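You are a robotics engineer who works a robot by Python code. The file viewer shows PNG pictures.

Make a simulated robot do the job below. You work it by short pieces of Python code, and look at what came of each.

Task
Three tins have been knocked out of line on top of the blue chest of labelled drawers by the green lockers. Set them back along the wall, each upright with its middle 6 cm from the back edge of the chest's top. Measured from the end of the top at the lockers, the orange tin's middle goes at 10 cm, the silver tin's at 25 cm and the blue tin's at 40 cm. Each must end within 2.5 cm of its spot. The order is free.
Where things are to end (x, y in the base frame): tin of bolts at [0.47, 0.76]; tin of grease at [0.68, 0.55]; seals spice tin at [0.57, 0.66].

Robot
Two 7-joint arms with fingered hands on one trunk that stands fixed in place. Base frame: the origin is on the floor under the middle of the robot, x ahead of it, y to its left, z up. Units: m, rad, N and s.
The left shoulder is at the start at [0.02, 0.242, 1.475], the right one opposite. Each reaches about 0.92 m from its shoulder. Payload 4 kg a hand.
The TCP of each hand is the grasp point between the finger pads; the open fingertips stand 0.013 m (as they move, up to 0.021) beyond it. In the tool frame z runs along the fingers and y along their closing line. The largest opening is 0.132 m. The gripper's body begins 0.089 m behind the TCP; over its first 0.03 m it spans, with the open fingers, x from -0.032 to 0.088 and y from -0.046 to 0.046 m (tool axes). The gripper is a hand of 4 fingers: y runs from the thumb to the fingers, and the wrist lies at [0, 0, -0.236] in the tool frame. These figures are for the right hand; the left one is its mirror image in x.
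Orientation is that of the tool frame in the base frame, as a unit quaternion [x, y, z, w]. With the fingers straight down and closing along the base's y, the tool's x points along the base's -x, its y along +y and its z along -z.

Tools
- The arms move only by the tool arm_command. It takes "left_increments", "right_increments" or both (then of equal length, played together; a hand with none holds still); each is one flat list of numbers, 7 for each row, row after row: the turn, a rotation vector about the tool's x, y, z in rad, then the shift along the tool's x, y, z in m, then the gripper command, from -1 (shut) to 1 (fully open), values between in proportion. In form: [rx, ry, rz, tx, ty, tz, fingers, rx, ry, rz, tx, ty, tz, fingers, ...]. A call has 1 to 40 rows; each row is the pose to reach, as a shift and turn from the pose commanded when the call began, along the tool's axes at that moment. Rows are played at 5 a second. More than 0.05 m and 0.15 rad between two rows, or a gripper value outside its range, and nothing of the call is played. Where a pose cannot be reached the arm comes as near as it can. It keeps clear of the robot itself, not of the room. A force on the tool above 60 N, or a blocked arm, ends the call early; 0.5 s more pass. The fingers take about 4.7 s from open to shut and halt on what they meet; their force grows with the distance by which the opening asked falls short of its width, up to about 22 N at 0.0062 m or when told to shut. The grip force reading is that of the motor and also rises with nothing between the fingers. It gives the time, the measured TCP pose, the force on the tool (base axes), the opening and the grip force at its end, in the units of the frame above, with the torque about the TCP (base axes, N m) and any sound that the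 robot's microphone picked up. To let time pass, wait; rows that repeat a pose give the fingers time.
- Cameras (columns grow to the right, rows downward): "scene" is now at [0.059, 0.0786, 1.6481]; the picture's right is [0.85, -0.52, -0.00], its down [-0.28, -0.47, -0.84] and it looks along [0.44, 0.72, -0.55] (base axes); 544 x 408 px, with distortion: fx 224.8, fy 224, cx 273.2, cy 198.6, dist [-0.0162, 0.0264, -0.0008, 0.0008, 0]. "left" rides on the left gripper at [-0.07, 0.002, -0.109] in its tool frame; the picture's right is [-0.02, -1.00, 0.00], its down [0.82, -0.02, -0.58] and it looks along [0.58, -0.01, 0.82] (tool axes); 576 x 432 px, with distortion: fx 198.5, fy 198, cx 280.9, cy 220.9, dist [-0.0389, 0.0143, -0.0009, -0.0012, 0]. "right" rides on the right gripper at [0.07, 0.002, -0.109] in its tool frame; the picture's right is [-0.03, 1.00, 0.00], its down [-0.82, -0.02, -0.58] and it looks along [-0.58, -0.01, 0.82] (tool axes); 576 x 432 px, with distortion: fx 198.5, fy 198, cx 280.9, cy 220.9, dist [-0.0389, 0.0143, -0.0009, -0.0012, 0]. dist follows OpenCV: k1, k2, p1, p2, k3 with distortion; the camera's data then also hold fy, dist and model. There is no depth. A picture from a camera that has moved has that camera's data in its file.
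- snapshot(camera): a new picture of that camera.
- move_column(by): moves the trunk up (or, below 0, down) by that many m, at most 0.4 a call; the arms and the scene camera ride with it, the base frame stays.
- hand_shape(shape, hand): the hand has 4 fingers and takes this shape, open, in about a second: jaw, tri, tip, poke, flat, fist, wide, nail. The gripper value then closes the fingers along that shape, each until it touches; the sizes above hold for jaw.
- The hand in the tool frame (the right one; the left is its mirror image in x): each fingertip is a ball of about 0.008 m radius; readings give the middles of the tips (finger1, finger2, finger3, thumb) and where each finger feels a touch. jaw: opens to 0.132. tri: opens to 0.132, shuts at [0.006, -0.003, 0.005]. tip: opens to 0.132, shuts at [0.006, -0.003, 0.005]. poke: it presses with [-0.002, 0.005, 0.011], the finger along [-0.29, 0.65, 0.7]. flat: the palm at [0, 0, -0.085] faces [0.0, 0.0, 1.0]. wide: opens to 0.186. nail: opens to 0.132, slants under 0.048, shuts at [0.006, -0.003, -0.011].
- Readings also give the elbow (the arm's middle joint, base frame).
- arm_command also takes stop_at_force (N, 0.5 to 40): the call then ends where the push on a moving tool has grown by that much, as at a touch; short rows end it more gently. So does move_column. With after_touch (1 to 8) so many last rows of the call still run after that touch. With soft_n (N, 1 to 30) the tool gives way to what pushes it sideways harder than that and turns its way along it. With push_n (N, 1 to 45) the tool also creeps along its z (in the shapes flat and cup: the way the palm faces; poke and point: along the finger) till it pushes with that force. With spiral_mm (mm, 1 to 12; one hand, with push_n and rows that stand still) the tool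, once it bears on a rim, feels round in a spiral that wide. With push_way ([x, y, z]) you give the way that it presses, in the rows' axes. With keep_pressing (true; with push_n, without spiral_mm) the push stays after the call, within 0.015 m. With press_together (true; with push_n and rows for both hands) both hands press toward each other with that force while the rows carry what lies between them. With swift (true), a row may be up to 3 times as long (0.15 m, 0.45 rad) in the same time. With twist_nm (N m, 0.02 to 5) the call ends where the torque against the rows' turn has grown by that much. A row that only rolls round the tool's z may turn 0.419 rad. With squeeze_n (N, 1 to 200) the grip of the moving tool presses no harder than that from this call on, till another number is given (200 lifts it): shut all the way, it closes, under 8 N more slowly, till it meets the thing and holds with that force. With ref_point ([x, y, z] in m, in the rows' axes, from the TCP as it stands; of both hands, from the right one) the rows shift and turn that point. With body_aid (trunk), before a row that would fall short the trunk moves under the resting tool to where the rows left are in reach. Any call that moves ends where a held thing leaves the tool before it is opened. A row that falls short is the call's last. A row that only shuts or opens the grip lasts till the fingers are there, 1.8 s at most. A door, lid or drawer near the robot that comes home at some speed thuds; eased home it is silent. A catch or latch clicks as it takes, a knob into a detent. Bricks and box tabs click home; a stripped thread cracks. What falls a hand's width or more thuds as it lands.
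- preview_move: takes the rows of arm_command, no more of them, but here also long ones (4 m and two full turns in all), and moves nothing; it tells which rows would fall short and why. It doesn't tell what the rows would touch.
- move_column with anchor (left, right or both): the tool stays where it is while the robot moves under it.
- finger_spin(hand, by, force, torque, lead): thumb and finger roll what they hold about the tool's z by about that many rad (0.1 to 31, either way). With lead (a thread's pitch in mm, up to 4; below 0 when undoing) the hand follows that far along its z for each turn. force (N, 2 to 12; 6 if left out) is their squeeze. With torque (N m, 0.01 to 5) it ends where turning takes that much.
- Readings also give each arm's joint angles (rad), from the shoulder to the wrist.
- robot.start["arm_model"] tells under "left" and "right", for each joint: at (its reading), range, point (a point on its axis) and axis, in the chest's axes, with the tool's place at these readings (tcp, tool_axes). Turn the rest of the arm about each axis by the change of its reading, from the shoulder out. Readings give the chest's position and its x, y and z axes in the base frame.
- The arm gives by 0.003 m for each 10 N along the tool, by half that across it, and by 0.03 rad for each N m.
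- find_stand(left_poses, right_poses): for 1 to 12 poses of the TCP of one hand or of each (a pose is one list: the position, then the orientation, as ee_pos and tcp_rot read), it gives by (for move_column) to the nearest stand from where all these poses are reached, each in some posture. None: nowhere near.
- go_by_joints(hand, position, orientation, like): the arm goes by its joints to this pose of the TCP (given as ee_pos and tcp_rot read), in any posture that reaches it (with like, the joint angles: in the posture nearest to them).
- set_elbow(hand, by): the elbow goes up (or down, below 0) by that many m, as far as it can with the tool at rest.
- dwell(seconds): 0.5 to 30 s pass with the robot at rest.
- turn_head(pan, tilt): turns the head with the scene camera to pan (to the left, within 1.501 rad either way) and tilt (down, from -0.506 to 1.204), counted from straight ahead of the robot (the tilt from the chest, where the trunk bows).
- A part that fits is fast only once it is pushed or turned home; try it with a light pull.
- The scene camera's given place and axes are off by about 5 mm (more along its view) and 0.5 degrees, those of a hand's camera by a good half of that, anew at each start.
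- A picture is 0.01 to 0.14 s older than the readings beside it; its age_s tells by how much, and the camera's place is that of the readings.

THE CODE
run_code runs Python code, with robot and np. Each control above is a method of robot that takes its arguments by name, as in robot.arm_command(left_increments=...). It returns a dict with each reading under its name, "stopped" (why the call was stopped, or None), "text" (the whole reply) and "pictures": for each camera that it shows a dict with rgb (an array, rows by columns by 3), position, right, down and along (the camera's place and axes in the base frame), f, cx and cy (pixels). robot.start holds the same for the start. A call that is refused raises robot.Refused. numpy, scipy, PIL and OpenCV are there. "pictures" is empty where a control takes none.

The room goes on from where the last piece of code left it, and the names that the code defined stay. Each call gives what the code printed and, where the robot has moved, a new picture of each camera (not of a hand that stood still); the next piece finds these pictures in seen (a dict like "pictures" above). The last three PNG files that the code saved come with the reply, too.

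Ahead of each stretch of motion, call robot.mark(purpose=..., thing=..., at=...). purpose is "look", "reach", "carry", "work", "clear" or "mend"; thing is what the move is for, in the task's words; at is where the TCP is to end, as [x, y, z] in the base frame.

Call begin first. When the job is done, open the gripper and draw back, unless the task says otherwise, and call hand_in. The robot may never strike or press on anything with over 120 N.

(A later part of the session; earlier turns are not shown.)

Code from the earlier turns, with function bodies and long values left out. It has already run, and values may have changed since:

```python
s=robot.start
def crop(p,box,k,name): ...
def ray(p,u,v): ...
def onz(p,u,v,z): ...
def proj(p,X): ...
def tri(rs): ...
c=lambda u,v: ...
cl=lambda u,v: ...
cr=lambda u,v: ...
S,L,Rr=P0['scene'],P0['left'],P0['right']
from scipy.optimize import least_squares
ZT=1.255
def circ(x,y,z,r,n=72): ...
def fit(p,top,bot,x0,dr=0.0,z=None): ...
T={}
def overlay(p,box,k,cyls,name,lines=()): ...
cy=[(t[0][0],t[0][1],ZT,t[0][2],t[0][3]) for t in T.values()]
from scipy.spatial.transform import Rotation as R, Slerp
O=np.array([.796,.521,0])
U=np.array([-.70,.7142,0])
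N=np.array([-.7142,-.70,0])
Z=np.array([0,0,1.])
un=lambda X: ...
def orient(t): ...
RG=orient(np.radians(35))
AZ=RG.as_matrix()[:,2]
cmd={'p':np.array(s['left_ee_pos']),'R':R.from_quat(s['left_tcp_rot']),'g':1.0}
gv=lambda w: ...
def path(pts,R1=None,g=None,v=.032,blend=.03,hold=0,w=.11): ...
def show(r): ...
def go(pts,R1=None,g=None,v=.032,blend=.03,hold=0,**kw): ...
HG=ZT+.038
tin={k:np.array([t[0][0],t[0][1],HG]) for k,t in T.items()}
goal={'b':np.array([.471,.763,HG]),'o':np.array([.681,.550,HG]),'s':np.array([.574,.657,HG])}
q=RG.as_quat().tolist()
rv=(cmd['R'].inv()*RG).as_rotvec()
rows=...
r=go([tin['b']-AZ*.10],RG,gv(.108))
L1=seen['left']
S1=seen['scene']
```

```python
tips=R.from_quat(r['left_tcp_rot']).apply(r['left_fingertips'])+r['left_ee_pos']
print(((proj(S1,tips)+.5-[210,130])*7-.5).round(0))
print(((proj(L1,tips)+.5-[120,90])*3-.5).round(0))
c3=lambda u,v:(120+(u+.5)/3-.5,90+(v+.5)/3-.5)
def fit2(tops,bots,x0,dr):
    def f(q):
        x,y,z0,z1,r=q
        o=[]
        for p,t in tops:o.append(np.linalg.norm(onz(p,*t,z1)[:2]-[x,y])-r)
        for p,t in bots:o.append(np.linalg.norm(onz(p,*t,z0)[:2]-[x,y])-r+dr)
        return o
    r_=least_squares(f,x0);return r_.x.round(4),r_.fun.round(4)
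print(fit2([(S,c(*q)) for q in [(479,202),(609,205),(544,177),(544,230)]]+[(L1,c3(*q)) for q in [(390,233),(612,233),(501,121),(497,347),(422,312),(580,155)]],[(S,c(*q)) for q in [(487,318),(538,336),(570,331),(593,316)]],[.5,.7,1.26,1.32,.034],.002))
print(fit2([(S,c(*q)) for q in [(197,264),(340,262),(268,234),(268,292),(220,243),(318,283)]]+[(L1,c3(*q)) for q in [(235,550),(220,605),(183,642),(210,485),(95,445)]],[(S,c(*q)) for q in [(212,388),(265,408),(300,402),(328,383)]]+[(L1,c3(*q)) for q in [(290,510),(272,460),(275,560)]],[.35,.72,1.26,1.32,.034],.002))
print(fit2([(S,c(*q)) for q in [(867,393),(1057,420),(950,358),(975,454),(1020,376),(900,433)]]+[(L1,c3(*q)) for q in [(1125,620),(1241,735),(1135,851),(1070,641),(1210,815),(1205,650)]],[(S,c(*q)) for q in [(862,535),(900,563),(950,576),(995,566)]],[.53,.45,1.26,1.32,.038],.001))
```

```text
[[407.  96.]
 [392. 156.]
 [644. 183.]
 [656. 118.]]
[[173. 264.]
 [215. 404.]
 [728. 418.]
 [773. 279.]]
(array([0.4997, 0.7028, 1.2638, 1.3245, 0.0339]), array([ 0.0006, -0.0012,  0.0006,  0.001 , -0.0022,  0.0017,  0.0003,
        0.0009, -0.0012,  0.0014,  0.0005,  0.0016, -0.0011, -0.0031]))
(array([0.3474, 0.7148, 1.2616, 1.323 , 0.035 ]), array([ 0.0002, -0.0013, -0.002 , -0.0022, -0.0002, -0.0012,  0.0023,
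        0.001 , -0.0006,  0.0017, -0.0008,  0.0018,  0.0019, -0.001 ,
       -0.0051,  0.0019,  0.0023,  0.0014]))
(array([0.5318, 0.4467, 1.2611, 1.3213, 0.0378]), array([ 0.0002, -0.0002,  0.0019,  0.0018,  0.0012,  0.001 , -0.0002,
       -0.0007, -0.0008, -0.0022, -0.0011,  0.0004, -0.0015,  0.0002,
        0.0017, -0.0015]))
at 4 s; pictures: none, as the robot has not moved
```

```python
ZT=1.261;HG=ZT+.036
tin={'b':np.array([.500,.7025,HG]),'o':np.array([.348,.7145,HG]),'s':np.array([.532,.4467,HG])}
O=np.array([.791,.520,0])
goal={k:O+U*a+N*.06+Z*HG for k,a in (('o',.10),('s',.25),('b',.40))};print(goal)
off=N*.003
robot.mark(purpose="reach",thing="blue tin (tin of bolts)",at=(tin['b']+off).round(3).tolist())
def grasp(pts,v=.022):
    rows,new=path(pts,v=v,hold=1)
    last=rows[-7:-1]
    rows+=last+[-1.]+last+[-1.]
    r=robot.arm_command(left_increments=rows,squeeze_n=16)
    cmd.update(new);cmd['g']=-1.;show(r);print(r['text']);return r
r=grasp([tin['b']+off-AZ*.05,tin['b']+off])
```

```text
{'o': array([0.678148, 0.54942 , 1.297   ]), 's': array([0.573148, 0.65655 , 1.297   ]), 'b': array([0.468148, 0.76368 , 1.297   ])}
{'stopped': None, 'clock': 8.8, 'left_ee_pos': [0.4986, 0.7, 1.2987], 'left_tcp_rot': [-0.359, 0.884, 0.112, 0.278], 'left_contact_force': [0.4, -0.3, -0.1], 'left_mean force': [0.05, -0.11, -0.04], 'left_wrist_torque': [0.0, 0.0, -0.01], 'left_width': 0.0559, 'left_grasp_force': 15.9, 'left_shape': 'jaw', 'left_fingertips': [[-0.0176, 0.0348, 0.0049], [0.018, 0.0316, 0.0047], [0.018, -0.0344, 0.0047], [-0.0198, -0.038, 0.005]], 'left_touch': [[-0.017, 0.0313, 0.0035], [0.0158, 0.0272, 0.0054], [0.0159, -0.0292, 0.0057], [-0.0181, -0.0331, 0.004]], 'left_joint angles': [-0.335, 1.796, 0.168, 1.566, -1.862, 1.009, -0.574], 'left_elbow': [0.0763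, 0.5847, 1.5442], "left joints allow a turn about the tool's z of": [2.443, -3.491], 'chest position': [0.0006, -0.0004, 1.4722]}
clock: 8.8
left_ee_pos: [0.4986, 0.7, 1.2987]
left_tcp_rot: [-0.359, 0.884, 0.112, 0.278]
left_contact_force: [0.4, -0.3, -0.1]
left_mean force: [0.05, -0.11, -0.04]
left_wrist_torque: [0.0, 0.0, -0.01]
left_width: 0.0559
left_grasp_force: 15.9
left_shape: jaw
left_fingertips: [[-0.0176, 0.0348, 0.0049], [0.018, 0.0316, 0.0047], [0.018, -0.0344, 0.0047], [-0.0198, -0.038, 0.005]]
left_touch: [[-0.017, 0.0313, 0.0035], [0.0158, 0.0272, 0.0054], [0.0159, -0.0292, 0.0057], [-0.0181, -0.0331, 0.004]]
left_joint angles: [-0.335, 1.796, 0.168, 1.566, -1.862, 1.009, -0.574]
left_elbow: [0.0763, 0.5847, 1.5442]
right_ee_pos: [0.3203, 0.0636, 1.5244]
right_tcp_rot: [0.0, 1.0, 0.0, -0.001]
right_contact_force: [0.2, 0.9, 0.1]
right_mean force: [0.01, 0.0, 0.07]
right_wrist_torque: [-0.01, 0.0, 0.02]
right_width: 0.132
right_grasp_force: 0.1
right_shape: jaw
right_fingertips: [[0.0185, 0.0736, 0.005], [-0.0174, 0.074, 0.0043], [-0.0182, -0.0743, 0.005], [0.019, -0.0742, 0.005]]
right_joint angles: [2.424, 0.131, -1.669, 1.609, -0.728, 1.574, 3.009]
right_elbow: [0.2562, -0.2589, 1.736]
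left joints allow a turn about the tool's z of: [2.443, -3.491]
trunk travel left (down, up): [-0.7, 0.055]
chest position: [0.0006, -0.0004, 1.4722]
chest axes: [[1.0, 0.0, -0.0016], [0.0, 1.0, -0.0001], [0.0016, 0.0001, 1.0]]
head pan, tilt: [1.025, 0.578]
at 9 s; pictures: scene, left
```

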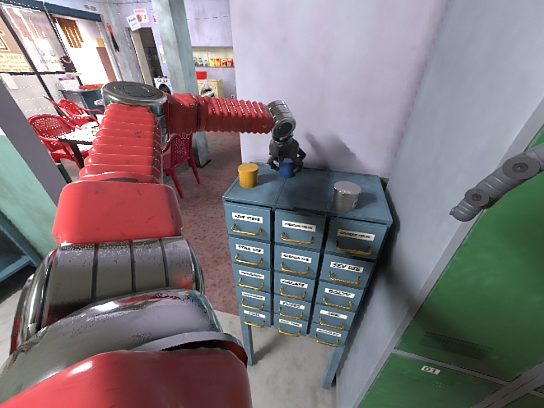

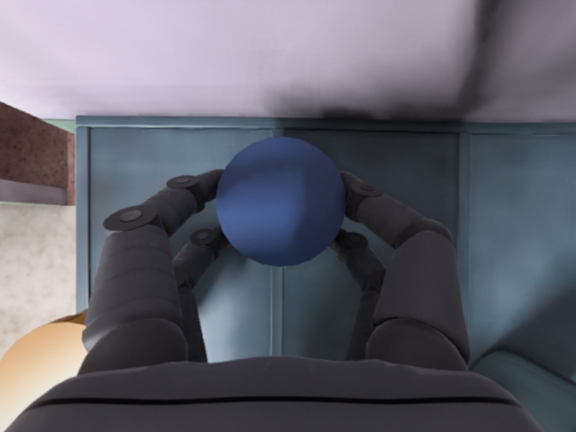

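```python
L2=seen['left']
cb=onz(L2,281.5,201.5,1.3235);print(cb,un(cb),np.linalg.norm(onz(L2,217,201.5,1.3235)-onz(L2,346,201.5,1.3235)))
print(un(onz(L2,76,116,ZT)),un(onz(L2,560,123,ZT)),tri([ray(L2,76,116),ray(L1,147,118.5)]))
d=cmd['p']-cb;d[2]=0;print(d)
assert np.linalg.norm(d)<.01
pg=goal['b']+d
robot.mark(purpose="carry",thing="blue tin (tin of bolts)",at=pg.round(3).tolist())
r=go([cmd['p']+Z*.03,pg+Z*.03,pg+Z*.008],v=.018,blend=.02,hold=2)
r=go([pg-Z*.003],v=.004,stop_at_force=3)
```

```text
[0.50113472 0.7012851  1.3235    ] [0.332 0.08 ] 0.0684324169590042
[0.506 0.005] [0.088 0.001] (array([0.43499243, 0.87217513, 1.26591737]), [np.float64(9.950966309285328e-05), np.float64(9.950966309285085e-05)])
[-0.00327732 -0.0008851   0.        ]
{'stopped': None, 'clock': 11.1, 'left_ee_pos': [0.464, 0.7623, 1.306], 'left_tcp_rot': [-0.359, 0.883, 0.113, 0.279], 'left_contact_force': [-0.6, 0.0, -1.0], 'left_mean force': [0.22, 0.37, -1.56], 'left_wrist_torque': [-0.03, -0.05, 0.02], 'left_width': 0.0555, 'left_grasp_force': 16.2, 'left_shape': 'jaw', 'left_fingertips': [[-0.0176, 0.0348, 0.0049], [0.018, 0.0316, 0.0047], [0.018, -0.0344, 0.0047], [-0.0198, -0.038, 0.005]], 'left_touch': [[-0.0175, 0.0301, 0.0031], [0.0155, 0.0273, 0.0064], [0.0158, -0.0285, 0.0057], [-0.0175, -0.0339, 0.0042]], 'left_joint angles': [-0.042, 1.504, 0.197, 1.457, -2.028, 1.229, -0.887], 'left_elbow': [0.0493, 0.5936, 1.4551], "left joints allow a turn about the tool's z of": [2.094, -4.363], 'chest position': [0.0009, -0.0001, 1.474]}
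{'stopped': None, 'clock': 12.3, 'left_ee_pos': [0.4636, 0.7623, 1.2984], 'left_tcp_rot': [-0.359, 0.883, 0.113, 0.279], 'left_contact_force': [-0.5, 1.0, 0.0], 'left_wrist_torque': [-0.02, 0.0, 0.0], 'left_width': 0.0558, 'left_grasp_force': 15.8, 'left_shape': 'jaw', 'left_fingertips': [[-0.0176, 0.0348, 0.0049], [0.018, 0.0316, 0.0047], [0.018, -0.0344, 0.0047], [-0.0198, -0.038, 0.005]], 'left_touch': [[-0.0171, 0.0311, 0.004], [0.0161, 0.0274, 0.0057], [0.0157, -0.0284, 0.0055], [-0.0184, -0.0336, 0.0034]], 'left_joint angles': [-0.047, 1.494, 0.188, 1.457, -2.04, 1.213, -0.883], 'left_elbow': [0.0441, 0.5948, 1.4514], "left joints allow a turn about the tool's z of": [2.094, -4.363], 'chest position': [0.0007, -0.0003, 1.474]}
at 12 s; pictures: scene, left
```

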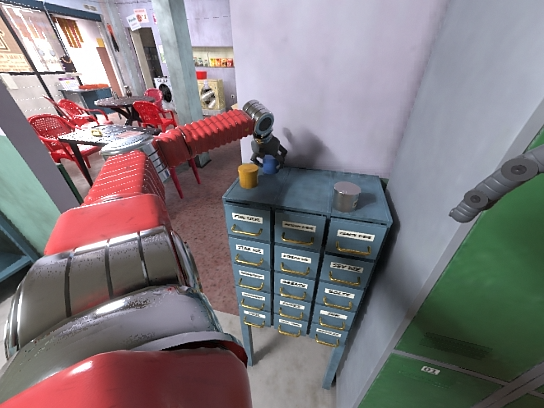

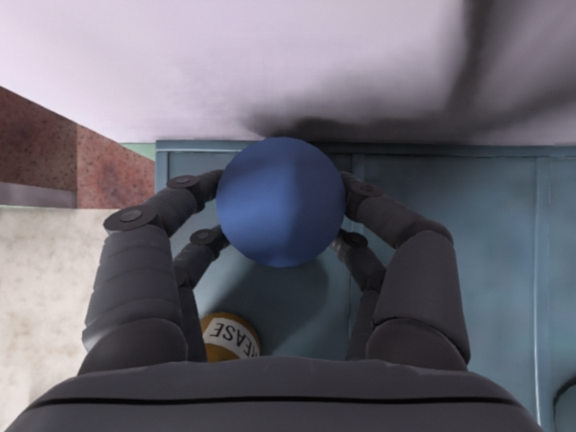

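```python
def release(w=.108):
    r=robot.arm_command(left_increments=[0,0,0,0,0,0,gv(w)]);cmd['g']=gv(w);show(r);return r
up=cmd['p']+Z*.085+N*.02
robot.mark(purpose="clear",thing="blue tin (tin of bolts)",at=up.round(3).tolist())
r=release()
assert r['left_width']>.095
robot.mark(purpose="reach",thing="orange tin (tin of grease)",at=(tin['o']+off).round(3).tolist())
r=go([up,tin['o']+off-AZ*.10],v=.028,blend=.035)
```

```text
{'stopped': None, 'clock': 14.3, 'left_ee_pos': [0.4641, 0.7624, 1.2961], 'left_tcp_rot': [-0.359, 0.883, 0.113, 0.279], 'left_contact_force': [0.1, 0.6, 0.0], 'left_mean force': [0.17, -0.01, 0.35], 'left_wrist_torque': [0.01, 0.0, 0.01], 'left_width': 0.1065, 'left_grasp_force': 0.0, 'left_shape': 'jaw', 'left_fingertips': [[-0.0182, 0.0618, 0.0061], [0.0176, 0.0618, 0.0049], [0.0184, -0.0619, 0.0054], [-0.0187, -0.0618, 0.0051]], 'left_joint angles': [-0.047, 1.491, 0.188, 1.456, -2.042, 1.211, -0.885], 'left_elbow': [0.0485, 0.596, 1.4517], "left joints allow a turn about the tool's z of": [2.094, -4.363], 'chest position': [0.0008, -0.0005, 1.474]}
{'stopped': None, 'clock': 16.9, 'left_ee_pos': [0.3045, 0.6731, 1.3801], 'left_tcp_rot': [-0.359, 0.883, 0.112, 0.279], 'left_contact_force': [-0.6, -0.3, -0.2], 'left_wrist_torque': [0.0, -0.02, 0.01], 'left_width': 0.1066, 'left_grasp_force': 0.1, 'left_shape': 'jaw', 'left_fingertips': [[-0.0182, 0.0618, 0.0061], [0.0176, 0.0618, 0.0049], [0.0184, -0.0619, 0.0054], [-0.0187, -0.0618, 0.0051]], 'left_joint angles': [-0.433, 1.093, 1.18, 2.086, -2.161, 1.899, -0.969], 'left_elbow': [-0.026, 0.5707, 1.345], "left joints allow a turn about the tool's z of": [2.094, -4.014], 'chest position': [0.0024, 0.0003, 1.4725]}
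at 17 s; pictures: scene, left
```

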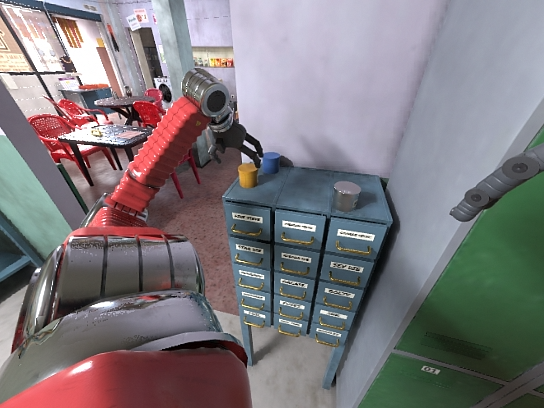

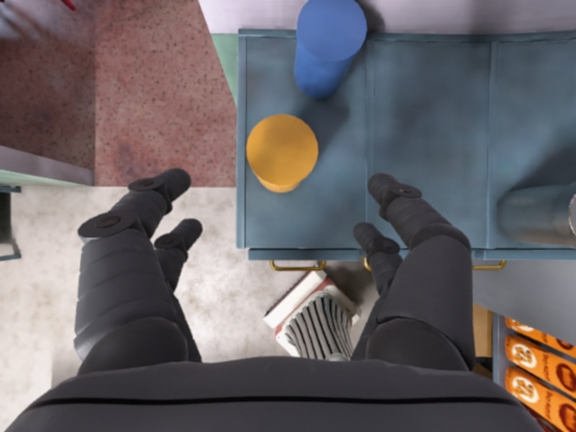

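```python
L3=seen['left']
co=onz(L3,282,150,1.3235);print(co,un(co),np.linalg.norm(onz(L3,246,150,1.3235)-onz(L3,318.5,150,1.3235)))
cb=onz(L3,332,26,1.3235);print('blue',cb,un(cb),'corner',un(onz(L3,238.5,29,ZT)))
assert np.linalg.norm(co[:2]-tin['o'][:2])<.012
tin['o'][:2]=co[:2]
robot.mark(purpose="reach",thing="orange tin (tin of grease)",at=(tin['o']+off).round(3).tolist())
def grasp(pts,v=.022):
    rows,new=path(pts,v=v,hold=1)
    last=rows[-7:-1]
    rows+=last+[-1.]+last+[-1.]
    r=robot.arm_command(left_increments=rows,squeeze_n=16)
    cmd.update(new);cmd['g']=-1.;show(r);return r
r=grasp([tin['o']+off-AZ*.05,tin['o']+off])
```

```text
[0.346844   0.71426906 1.3235    ] [0.45  0.181] 0.06831764536978445
blue [0.4659044  0.76648544 1.3235    ] [0.404 0.06 ] corner [0.507 0.005]
{'stopped': None, 'clock': 21.5, 'left_ee_pos': [0.3452, 0.71, 1.2996], 'left_tcp_rot': [-0.36, 0.884, 0.112, 0.278], 'left_contact_force': [-0.1, 0.2, -0.4], 'left_mean force': [-0.15, 0.03, 0.06], 'left_wrist_torque': [-0.03, 0.02, -0.02], 'left_width': 0.0548, 'left_grasp_force': 15.9, 'left_shape': 'jaw', 'left_fingertips': [[-0.0179, 0.037, 0.0054], [0.0175, 0.0333, 0.0059], [0.0188, -0.0333, 0.0046], [-0.0193, -0.036, 0.0048]], 'left_touch': [[-0.0174, 0.0321, 0.0039], [0.0158, 0.0298, 0.0055], [0.0166, -0.0277, 0.006], [-0.0183, -0.0317, 0.0032]], 'left_joint angles': [-0.531, 1.079, 1.007, 1.93, -2.239, 1.59, -0.974], 'left_elbow': [-0.0405, 0.5649, 1.3416], "left joints allow a turn about the tool's z of": [2.094, -4.538], 'chest position': [0.0024, 0.0002, 1.4748]}
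at 22 s; pictures: scene, left
```

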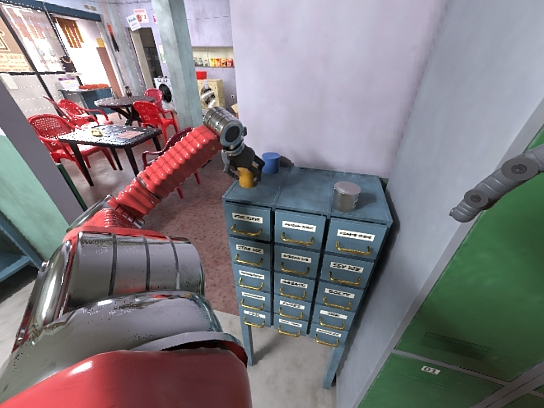

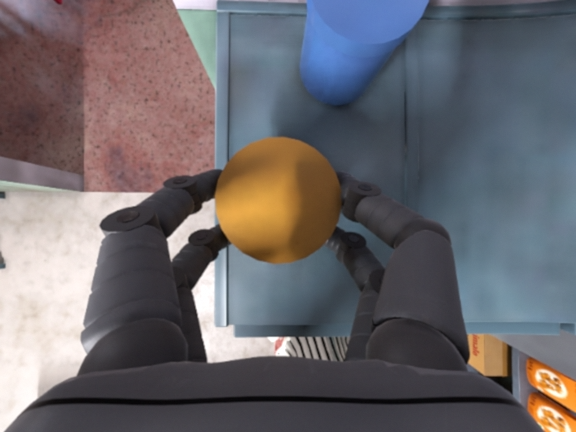

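```python
L4=seen['left']
co=onz(L4,278.5,200,1.3235);print(co,un(co))
d=cmd['p']-co;d[2]=0;print(d)
assert np.linalg.norm(d)<.01
pg=goal['o']+d
mid=O+U*.29+N*.155+Z*(HG+.06)
pts=[cmd['p']+Z*.055,mid,pg+Z*.055,pg+Z*.008]
print(robot.preview_move(left_increments=path(pts,v=.028,blend=.04)[0])['text'])
robot.mark(purpose="carry",thing="orange tin (tin of grease)",at=pg.round(3).tolist())
r=go(pts,v=.028,blend=.04,hold=2)
assert not r['stopped']
r=go([pg-Z*.002],v=.004,stop_at_force=3)
```

```text
[0.34762019 0.71577689 1.3235    ] [0.45 0.18]
[-0.00291878 -0.00360783  0.        ]
every row is in reach
left fingertips at the last pose, as now bent (base frame): [[0.662, 0.584, 1.313], [0.643, 0.561, 1.292], [0.689, 0.513, 1.292], [0.713, 0.532, 1.313]]
{'stopped': None, 'clock': 26.6, 'left_ee_pos': [0.6735, 0.5436, 1.308], 'left_tcp_rot': [-0.36, 0.883, 0.113, 0.278], 'left_contact_force': [-0.4, -0.1, -1.4], 'left_mean force': [0.23, -0.06, -0.94], 'left_wrist_torque': [0.0, 0.01, -0.02], 'left_width': 0.0546, 'left_grasp_force': 15.7, 'left_shape': 'jaw', 'left_fingertips': [[-0.0179, 0.037, 0.0054], [0.0175, 0.0333, 0.0059], [0.0176, -0.0316, 0.0049], [-0.0193, -0.036, 0.0048]], 'left_touch': [[-0.0167, 0.0322, 0.0039], [0.0151, 0.0281, 0.0059], [0.016, -0.0277, 0.0064], [-0.0179, -0.0328, 0.0038]], 'left_joint angles': [-1.059, 2.339, 0.717, 1.216, -1.658, 0.99, -0.351], 'left_elbow': [0.2563, 0.4841, 1.5797], "left joints allow a turn about the tool's z of": [2.618, -3.316], 'chest position': [0.0006, 0.0009, 1.4729]}
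{'stopped': "stopped in row 5 (left hand): the force on the tool changed by as much as was asked; the commanded pose now lies on the row's line, as far along as the tool got", 'clock': 28.3, 'left_ee_pos': [0.6752, 0.5447, 1.3002], 'left_tcp_rot': [-0.36, 0.884, 0.113, 0.278], 'left_contact_force': [-0.6, -0.9, -0.2], 'left_wrist_torque': [-0.02, 0.02, 0.01], 'left_width': 0.0546, 'left_grasp_force': 15.7, 'left_shape': 'jaw', 'left_fingertips': [[-0.0179, 0.037, 0.0054], [0.0175, 0.0333, 0.0059], [0.0176, -0.0316, 0.0049], [-0.0193, -0.036, 0.0048]], 'left_touch': [[-0.0171, 0.0318, 0.004], [0.0161, 0.0283, 0.0062], [0.0158, -0.0273, 0.0052], [-0.0183, -0.0316, 0.0045]], 'left_joint angles': [-1.072, 2.342, 0.712, 1.213, -1.66, 0.976, -0.346], 'left_elbow': [0.2614, 0.4812, 1.5768], "left joints allow a turn about the tool's z of": [2.618, -3.316], 'chest position': [0.0005, 0.0008, 1.4729]}
at 28 s; pictures: scene, left
```

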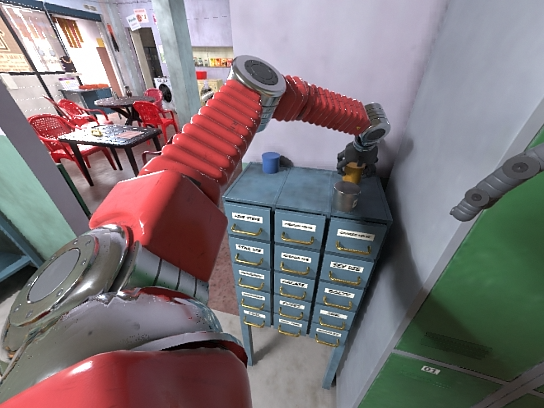

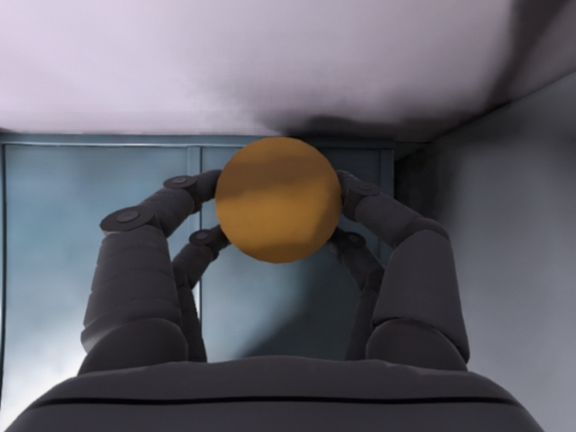

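```python
L5=seen['left']
print(un(onz(L5,278.5,200,1.3235)),'corner',un(onz(L5,394.5,138,ZT)))
up=cmd['p']+Z*.085+N*.025
pts=[up,tin['s']+off-AZ*.10]
pv=robot.preview_move(left_increments=path(pts+[tin['s']+off],RG,v=.028,blend=.035)[0])['text'];print(pv)
assert 'every row' in pv
robot.mark(purpose="clear",thing="orange tin (tin of grease)",at=up.round(3).tolist())
r=release(.114)
assert r['left_width']>.095
robot.mark(purpose="reach",thing="silver tin (seals spice tin)",at=(tin['s']+off).round(3).tolist())
r=go(pts,RG,v=.028,blend=.035)
```

```text
[0.1  0.06] corner [ 0.    -0.002]
every row is in reach
left fingertips at the last pose, as now bent (base frame): [[0.516, 0.484, 1.301], [0.498, 0.46, 1.28], [0.544, 0.414, 1.28], [0.568, 0.432, 1.302]]
{'stopped': None, 'clock': 30.3, 'left_ee_pos': [0.6753, 0.5448, 1.3003], 'left_tcp_rot': [-0.359, 0.883, 0.113, 0.279], 'left_contact_force': [0.6, -0.5, -0.1], 'left_mean force': [-0.07, 0.07, 0.07], 'left_wrist_torque': [-0.03, 0.01, -0.06], 'left_width': 0.114, 'left_grasp_force': 0.0, 'left_shape': 'jaw', 'left_fingertips': [[-0.0178, 0.0649, 0.0061], [0.0185, 0.0655, 0.0054], [0.0183, -0.0646, 0.006], [-0.0182, -0.0647, 0.0049]], 'left_joint angles': [-1.072, 2.342, 0.71, 1.213, -1.66, 0.976, -0.344], 'left_elbow': [0.2614, 0.4812, 1.5768], "left joints allow a turn about the tool's z of": [2.618, -3.316], 'chest position': [0.0006, 0.0009, 1.4729]}
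{'stopped': None, 'clock': 33.3, 'left_ee_pos': [0.49, 0.4055, 1.3778], 'left_tcp_rot': [-0.36, 0.883, 0.113, 0.279], 'left_contact_force': [0.6, 0.2, 0.1], 'left_wrist_torque': [0.0, -0.04, 0.01], 'left_width': 0.1141, 'left_grasp_force': 0.0, 'left_shape': 'jaw', 'left_fingertips': [[-0.0178, 0.0649, 0.0061], [0.0185, 0.0655, 0.0054], [0.0183, -0.0646, 0.006], [-0.0182, -0.0647, 0.0049]], 'left_joint angles': [-0.564, 2.152, 0.649, 2.114, -1.773, 1.388, 0.168], 'left_elbow': [0.1534, 0.5291, 1.636], "left joints allow a turn about the tool's z of": [3.142, -2.793], 'chest position': [0.0003, 0.0009, 1.4731]}
at 33 s; pictures: scene, left
```

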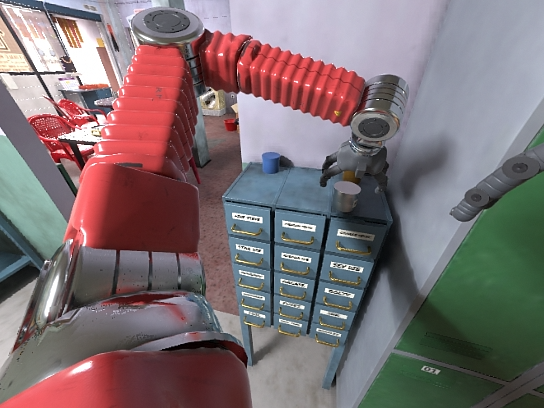

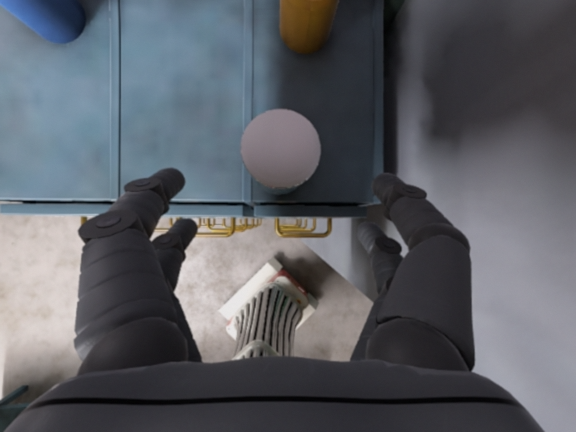

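```python
L6=seen['left']
cs=onz(L6,280.5,149,1.3213);print(cs,un(cs),np.linalg.norm(onz(L6,240.5,149,1.3213)-onz(L6,320.5,149,1.3213)))
assert np.linalg.norm(cs[:2]-tin['s'][:2])<.012
tin['s'][:2]=cs[:2];tin['s'][2]=HG+.001
robot.mark(purpose="reach",thing="silver tin (seals spice tin)",at=(tin['s']+off).round(3).tolist())
r=grasp([tin['s']+off-AZ*.05,tin['s']+off])
```

```text
[0.53352434 0.44839605 1.3213    ] [0.129 0.234] 0.07494589176981754
{'stopped': None, 'clock': 38.3, 'left_ee_pos': [0.5304, 0.4461, 1.2969], 'left_tcp_rot': [-0.359, 0.884, 0.113, 0.277], 'left_contact_force': [-0.3, -1.0, 0.5], 'left_mean force': [0.07, -0.15, 0.1], 'left_wrist_torque': [0.03, 0.07, 0.02], 'left_width': 0.0592, 'left_grasp_force': 16.0, 'left_shape': 'jaw', 'left_fingertips': [[-0.0178, 0.0385, 0.0042], [0.0181, 0.0387, 0.0044], [0.0181, -0.0349, 0.0047], [-0.0194, -0.0389, 0.0048]], 'left_touch': [[-0.0164, 0.0332, 0.0039], [0.0176, 0.0327, 0.0064], [0.0162, -0.0312, 0.0057], [-0.0164, -0.0363, -0.0049]], 'left_joint angles': [-0.763, 2.147, 0.588, 1.974, -1.934, 1.211, 0.162], 'left_elbow': [0.1815, 0.5259, 1.6067], "left joints allow a turn about the tool's z of": [3.316, -2.967], 'chest position': [0.0003, 0.0008, 1.4734]}
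at 38 s; pictures: scene, left
```

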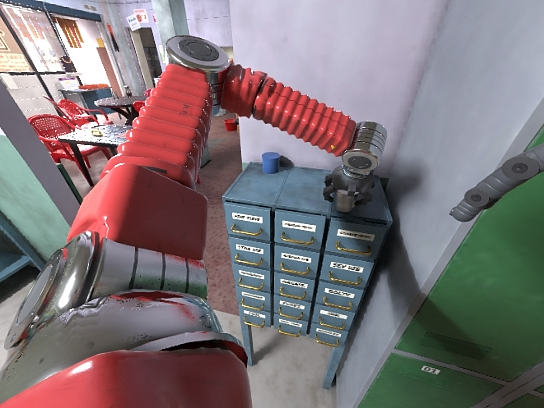

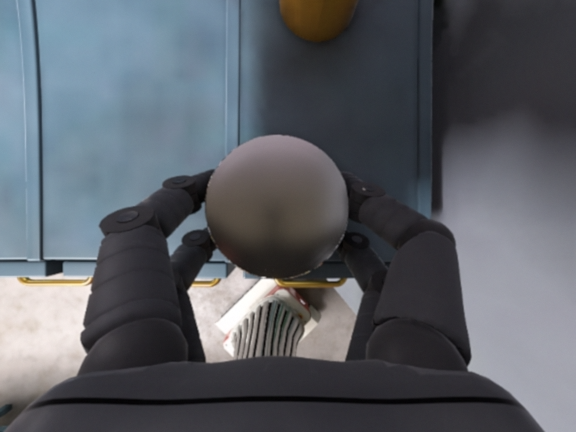

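```python
L7=seen['left']
cs=onz(L7,277,206.5,1.3213);print(cs,un(cs))
d=cmd['p']-cs;d[2]=0;print(d)
assert np.linalg.norm(d)<.01
pg=goal['s']+d;pg[2]=cmd['p'][2]
mid=O+U*.225+N*.145+Z*(HG+.045)
pts=[cmd['p']+Z*.04,mid,pg+Z*.04,pg+Z*.008]
robot.mark(purpose="carry",thing="silver tin (seals spice tin)",at=pg.round(3).tolist())
r=go(pts,v=.024,blend=.04,hold=2)
assert not r['stopped']
r=go([pg-Z*.002],v=.004,stop_at_force=3)
```

```text
[0.53046068 0.44968648 1.3213    ] [0.132 0.235]
[ 0.00092107 -0.00339043  0.        ]
{'stopped': None, 'clock': 41.6, 'left_ee_pos': [0.5731, 0.6547, 1.3038], 'left_tcp_rot': [-0.363, 0.881, 0.116, 0.279], 'left_contact_force': [0.2, 0.5, -0.8], 'left_mean force': [0.26, -0.09, -0.94], 'left_wrist_torque': [0.0, -0.02, 0.03], 'left_width': 0.0592, 'left_grasp_force': 16.0, 'left_shape': 'jaw', 'left_fingertips': [[-0.0176, 0.0362, 0.0051], [0.0179, 0.0378, 0.0048], [0.0181, -0.0349, 0.0047], [-0.0194, -0.0389, 0.0048]], 'left_touch': [[-0.0161, 0.0328, 0.0042], [0.0167, 0.0325, 0.0053], [0.0158, -0.031, 0.0061], [-0.0167, -0.036, -0.0055]], 'left_joint angles': [-0.798, 2.004, 0.543, 1.431, -1.785, 0.977, -0.464], 'left_elbow': [0.1553, 0.5563, 1.5695], "left joints allow a turn about the tool's z of": [2.443, -3.491], 'chest position': [0.0006, 0.0009, 1.4727]}
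{'stopped': "stopped in row 5 (left hand): the force on the tool changed by as much as was asked; the commanded pose now lies on the row's line, as far along as the tool got", 'clock': 43.4, 'left_ee_pos': [0.5728, 0.6537, 1.2968], 'left_tcp_rot': [-0.363, 0.882, 0.115, 0.279], 'left_contact_force': [0.7, 0.4, 1.8], 'left_wrist_torque': [-0.08, 0.02, -0.02], 'left_width': 0.0592, 'left_grasp_force': 15.9, 'left_shape': 'jaw', 'left_fingertips': [[-0.0176, 0.0362, 0.0051], [0.0179, 0.0378, 0.0048], [0.0181, -0.0349, 0.0047], [-0.0194, -0.0389, 0.0048]], 'left_touch': [[-0.0168, 0.0338, 0.0038], [0.0166, 0.0333, 0.0052], [0.0158, -0.0315, 0.006], [-0.0166, -0.0362, -0.0049]], 'left_joint angles': [-0.81, 2.002, 0.538, 1.433, -1.791, 0.962, -0.454], 'left_elbow': [0.1558, 0.5558, 1.5629], "left joints allow a turn about the tool's z of": [2.443, -3.491], 'chest position': [0.0003, 0.0007, 1.4727]}
at 43 s; pictures: scene, left
```

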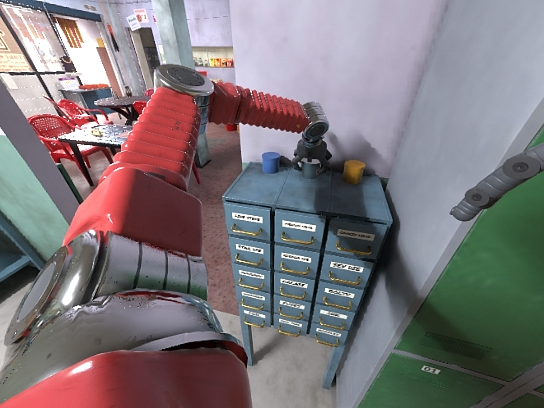

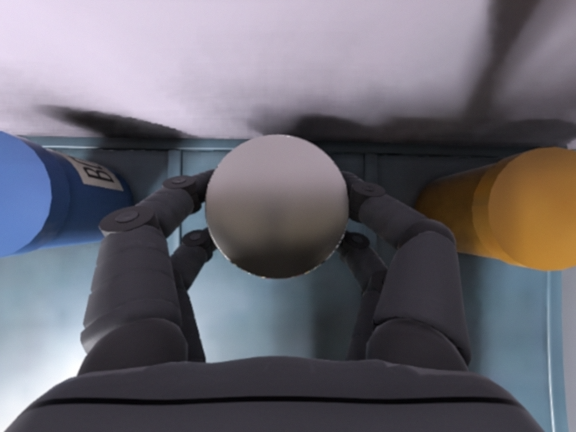

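```python
up=cmd['p']+Z*.075+N*.035
end=cmd['p']+Z*.16+N*.15
robot.mark(purpose="clear",thing="silver tin (seals spice tin)",at=end.round(3).tolist())
r=release(.114)
assert r['left_width']>.10
r=go([up,end],g=1.0,v=.028,blend=.04)
```

```text
{'stopped': None, 'clock': 45.4, 'left_ee_pos': [0.5739, 0.6536, 1.2978], 'left_tcp_rot': [-0.363, 0.882, 0.116, 0.279], 'left_contact_force': [-0.1, 0.2, 0.1], 'left_mean force': [0.07, 0.1, 0.65], 'left_wrist_torque': [0.0, 0.02, -0.02], 'left_width': 0.1125, 'left_grasp_force': 0.1, 'left_shape': 'jaw', 'left_fingertips': [[-0.0178, 0.0653, 0.0063], [0.0194, 0.0635, 0.0045], [0.0185, -0.0649, 0.0049], [-0.0194, -0.0653, 0.0044]], 'left_joint angles': [-0.813, 2.004, 0.538, 1.431, -1.791, 0.96, -0.452], 'left_elbow': [0.1581, 0.5559, 1.5672], "left joints allow a turn about the tool's z of": [2.443, -3.491], 'chest position': [0.0004, 0.0009, 1.4727]}
{'stopped': None, 'clock': 48.2, 'left_ee_pos': [0.4642, 0.5514, 1.4557], 'left_tcp_rot': [-0.362, 0.882, 0.115, 0.279], 'left_contact_force': [0.3, 0.6, 0.0], 'left_wrist_torque': [0.0, -0.04, -0.01], 'left_width': 0.1308, 'left_grasp_force': 0.0, 'left_shape': 'jaw', 'left_fingertips': [[-0.0183, 0.0745, 0.0051], [0.0178, 0.0735, 0.0054], [0.0179, -0.0739, 0.0047], [-0.0191, -0.0735, 0.0046]], 'left_joint angles': [-0.236, 1.847, 0.56, 1.915, -1.789, 1.559, -0.358], 'left_elbow': [0.0703, 0.5742, 1.5768], "left joints allow a turn about the tool's z of": [2.618, -3.316], 'chest position': [0.0002, 0.001, 1.4732]}
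at 48 s; pictures: scene, left
```

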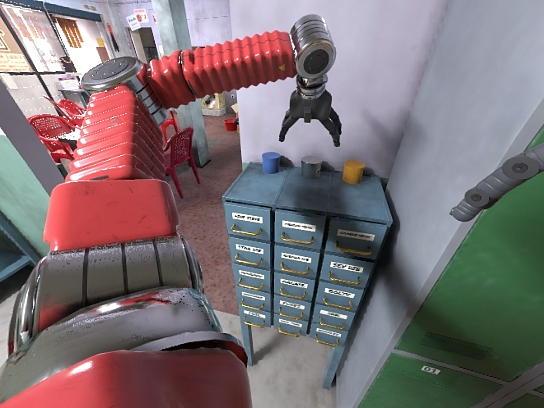

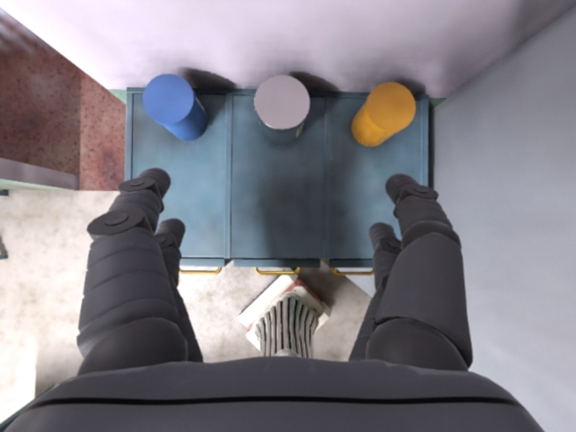

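```python
L8=seen['left']
a=onz(L8,429,94,ZT);b=onz(L8,127,87.5,ZT);u=(b-a)/np.linalg.norm(b-a);n=np.array([-u[1],u[0],0])
cyl=[]
for k,px,z,g,rr in [('orange',(391,107),1.3235,(.68,.55),.034),('silver',(282,102),1.3213,(.57,.66),.0375),('blue',(169,99),1.3235,(.47,.76),.034)]:
    X=onz(L8,*px,z);cyl.append((X[0],X[1],ZT,z-ZT,rr))
    print(k,X[:2].round(3),'along',round((X-a)@u,3),'from back',round((X-a)@n,3),'off given',np.linalg.norm(X[:2]-g).round(3))
overlay(L8,(110,50,450,200),4,cyl,'a.png');crop(seen['scene'],(210,130,410,280),6,'b.png')
```

```text
orange [0.678 0.551] along 0.102 from back 0.062 off given 0.002
silver [0.576 0.658] along 0.251 from back 0.058 off given 0.006
blue [0.469 0.765] along 0.402 from back 0.057 off given 0.005
at 48 s; pictures: a.png, b.png
```

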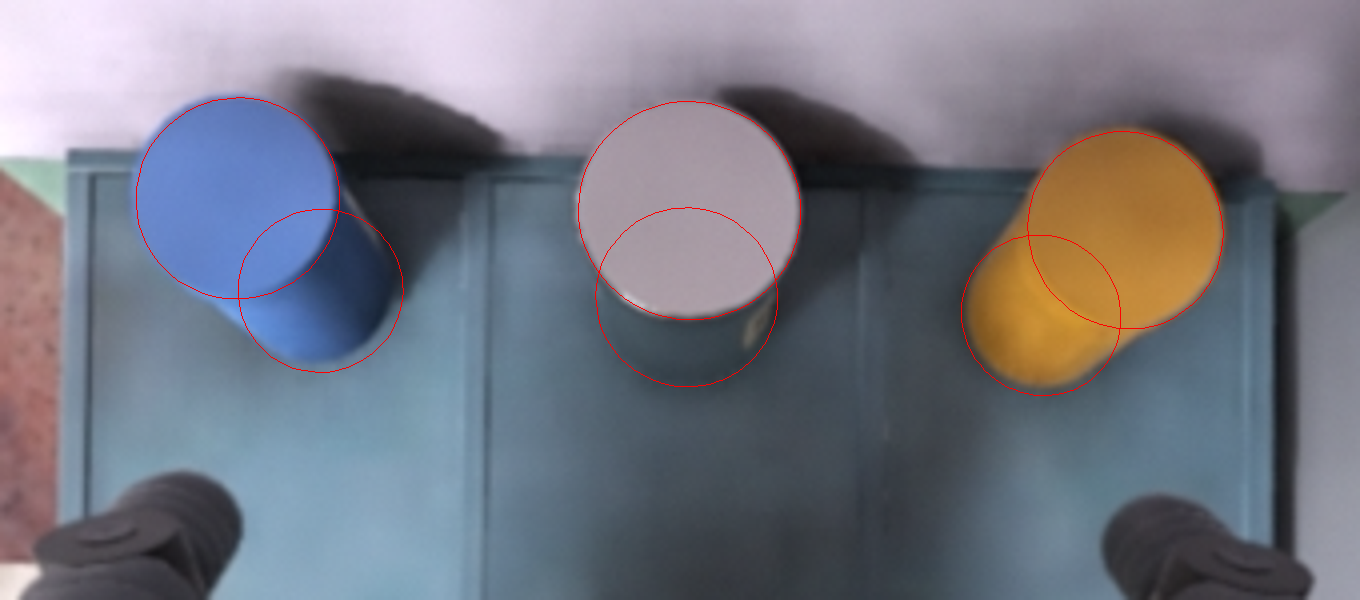

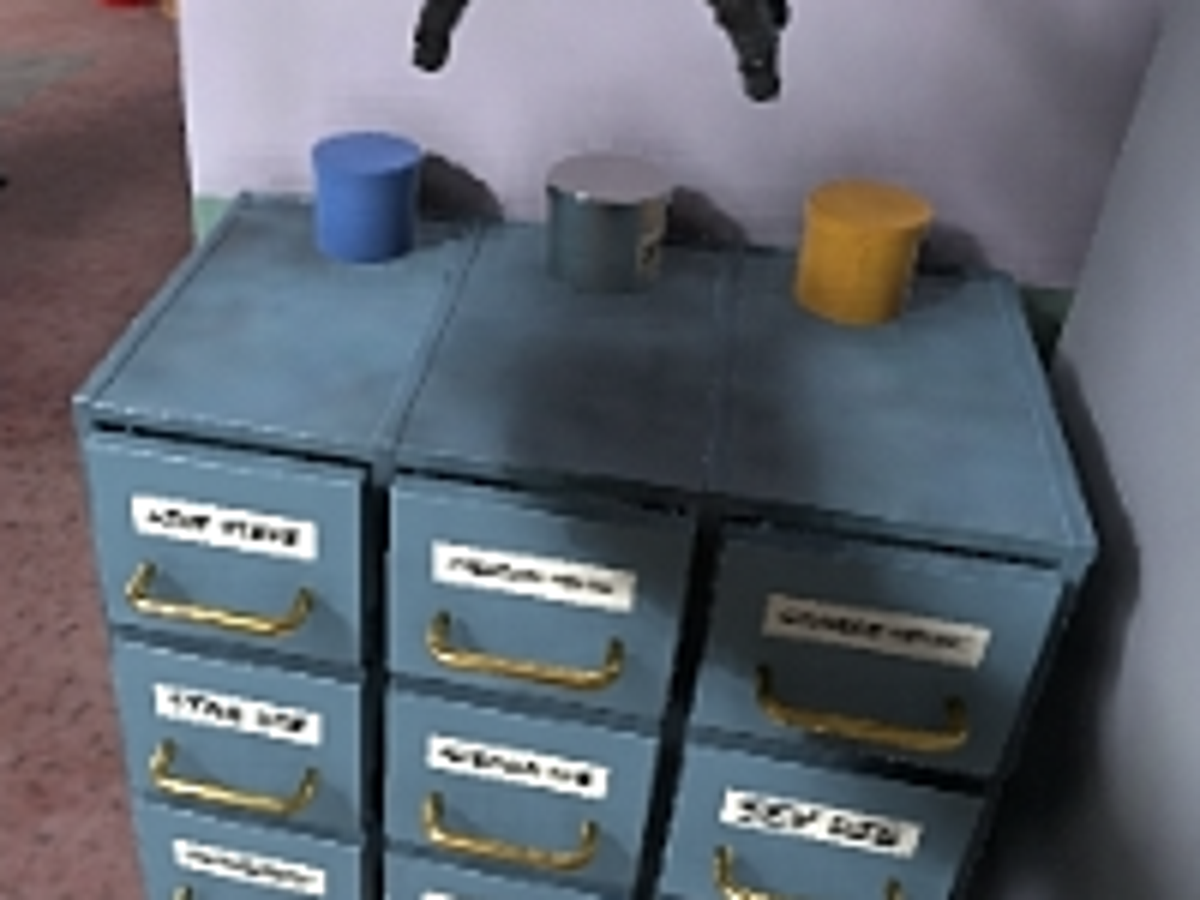

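Request:
hand_in()

```text
Handed in.
```

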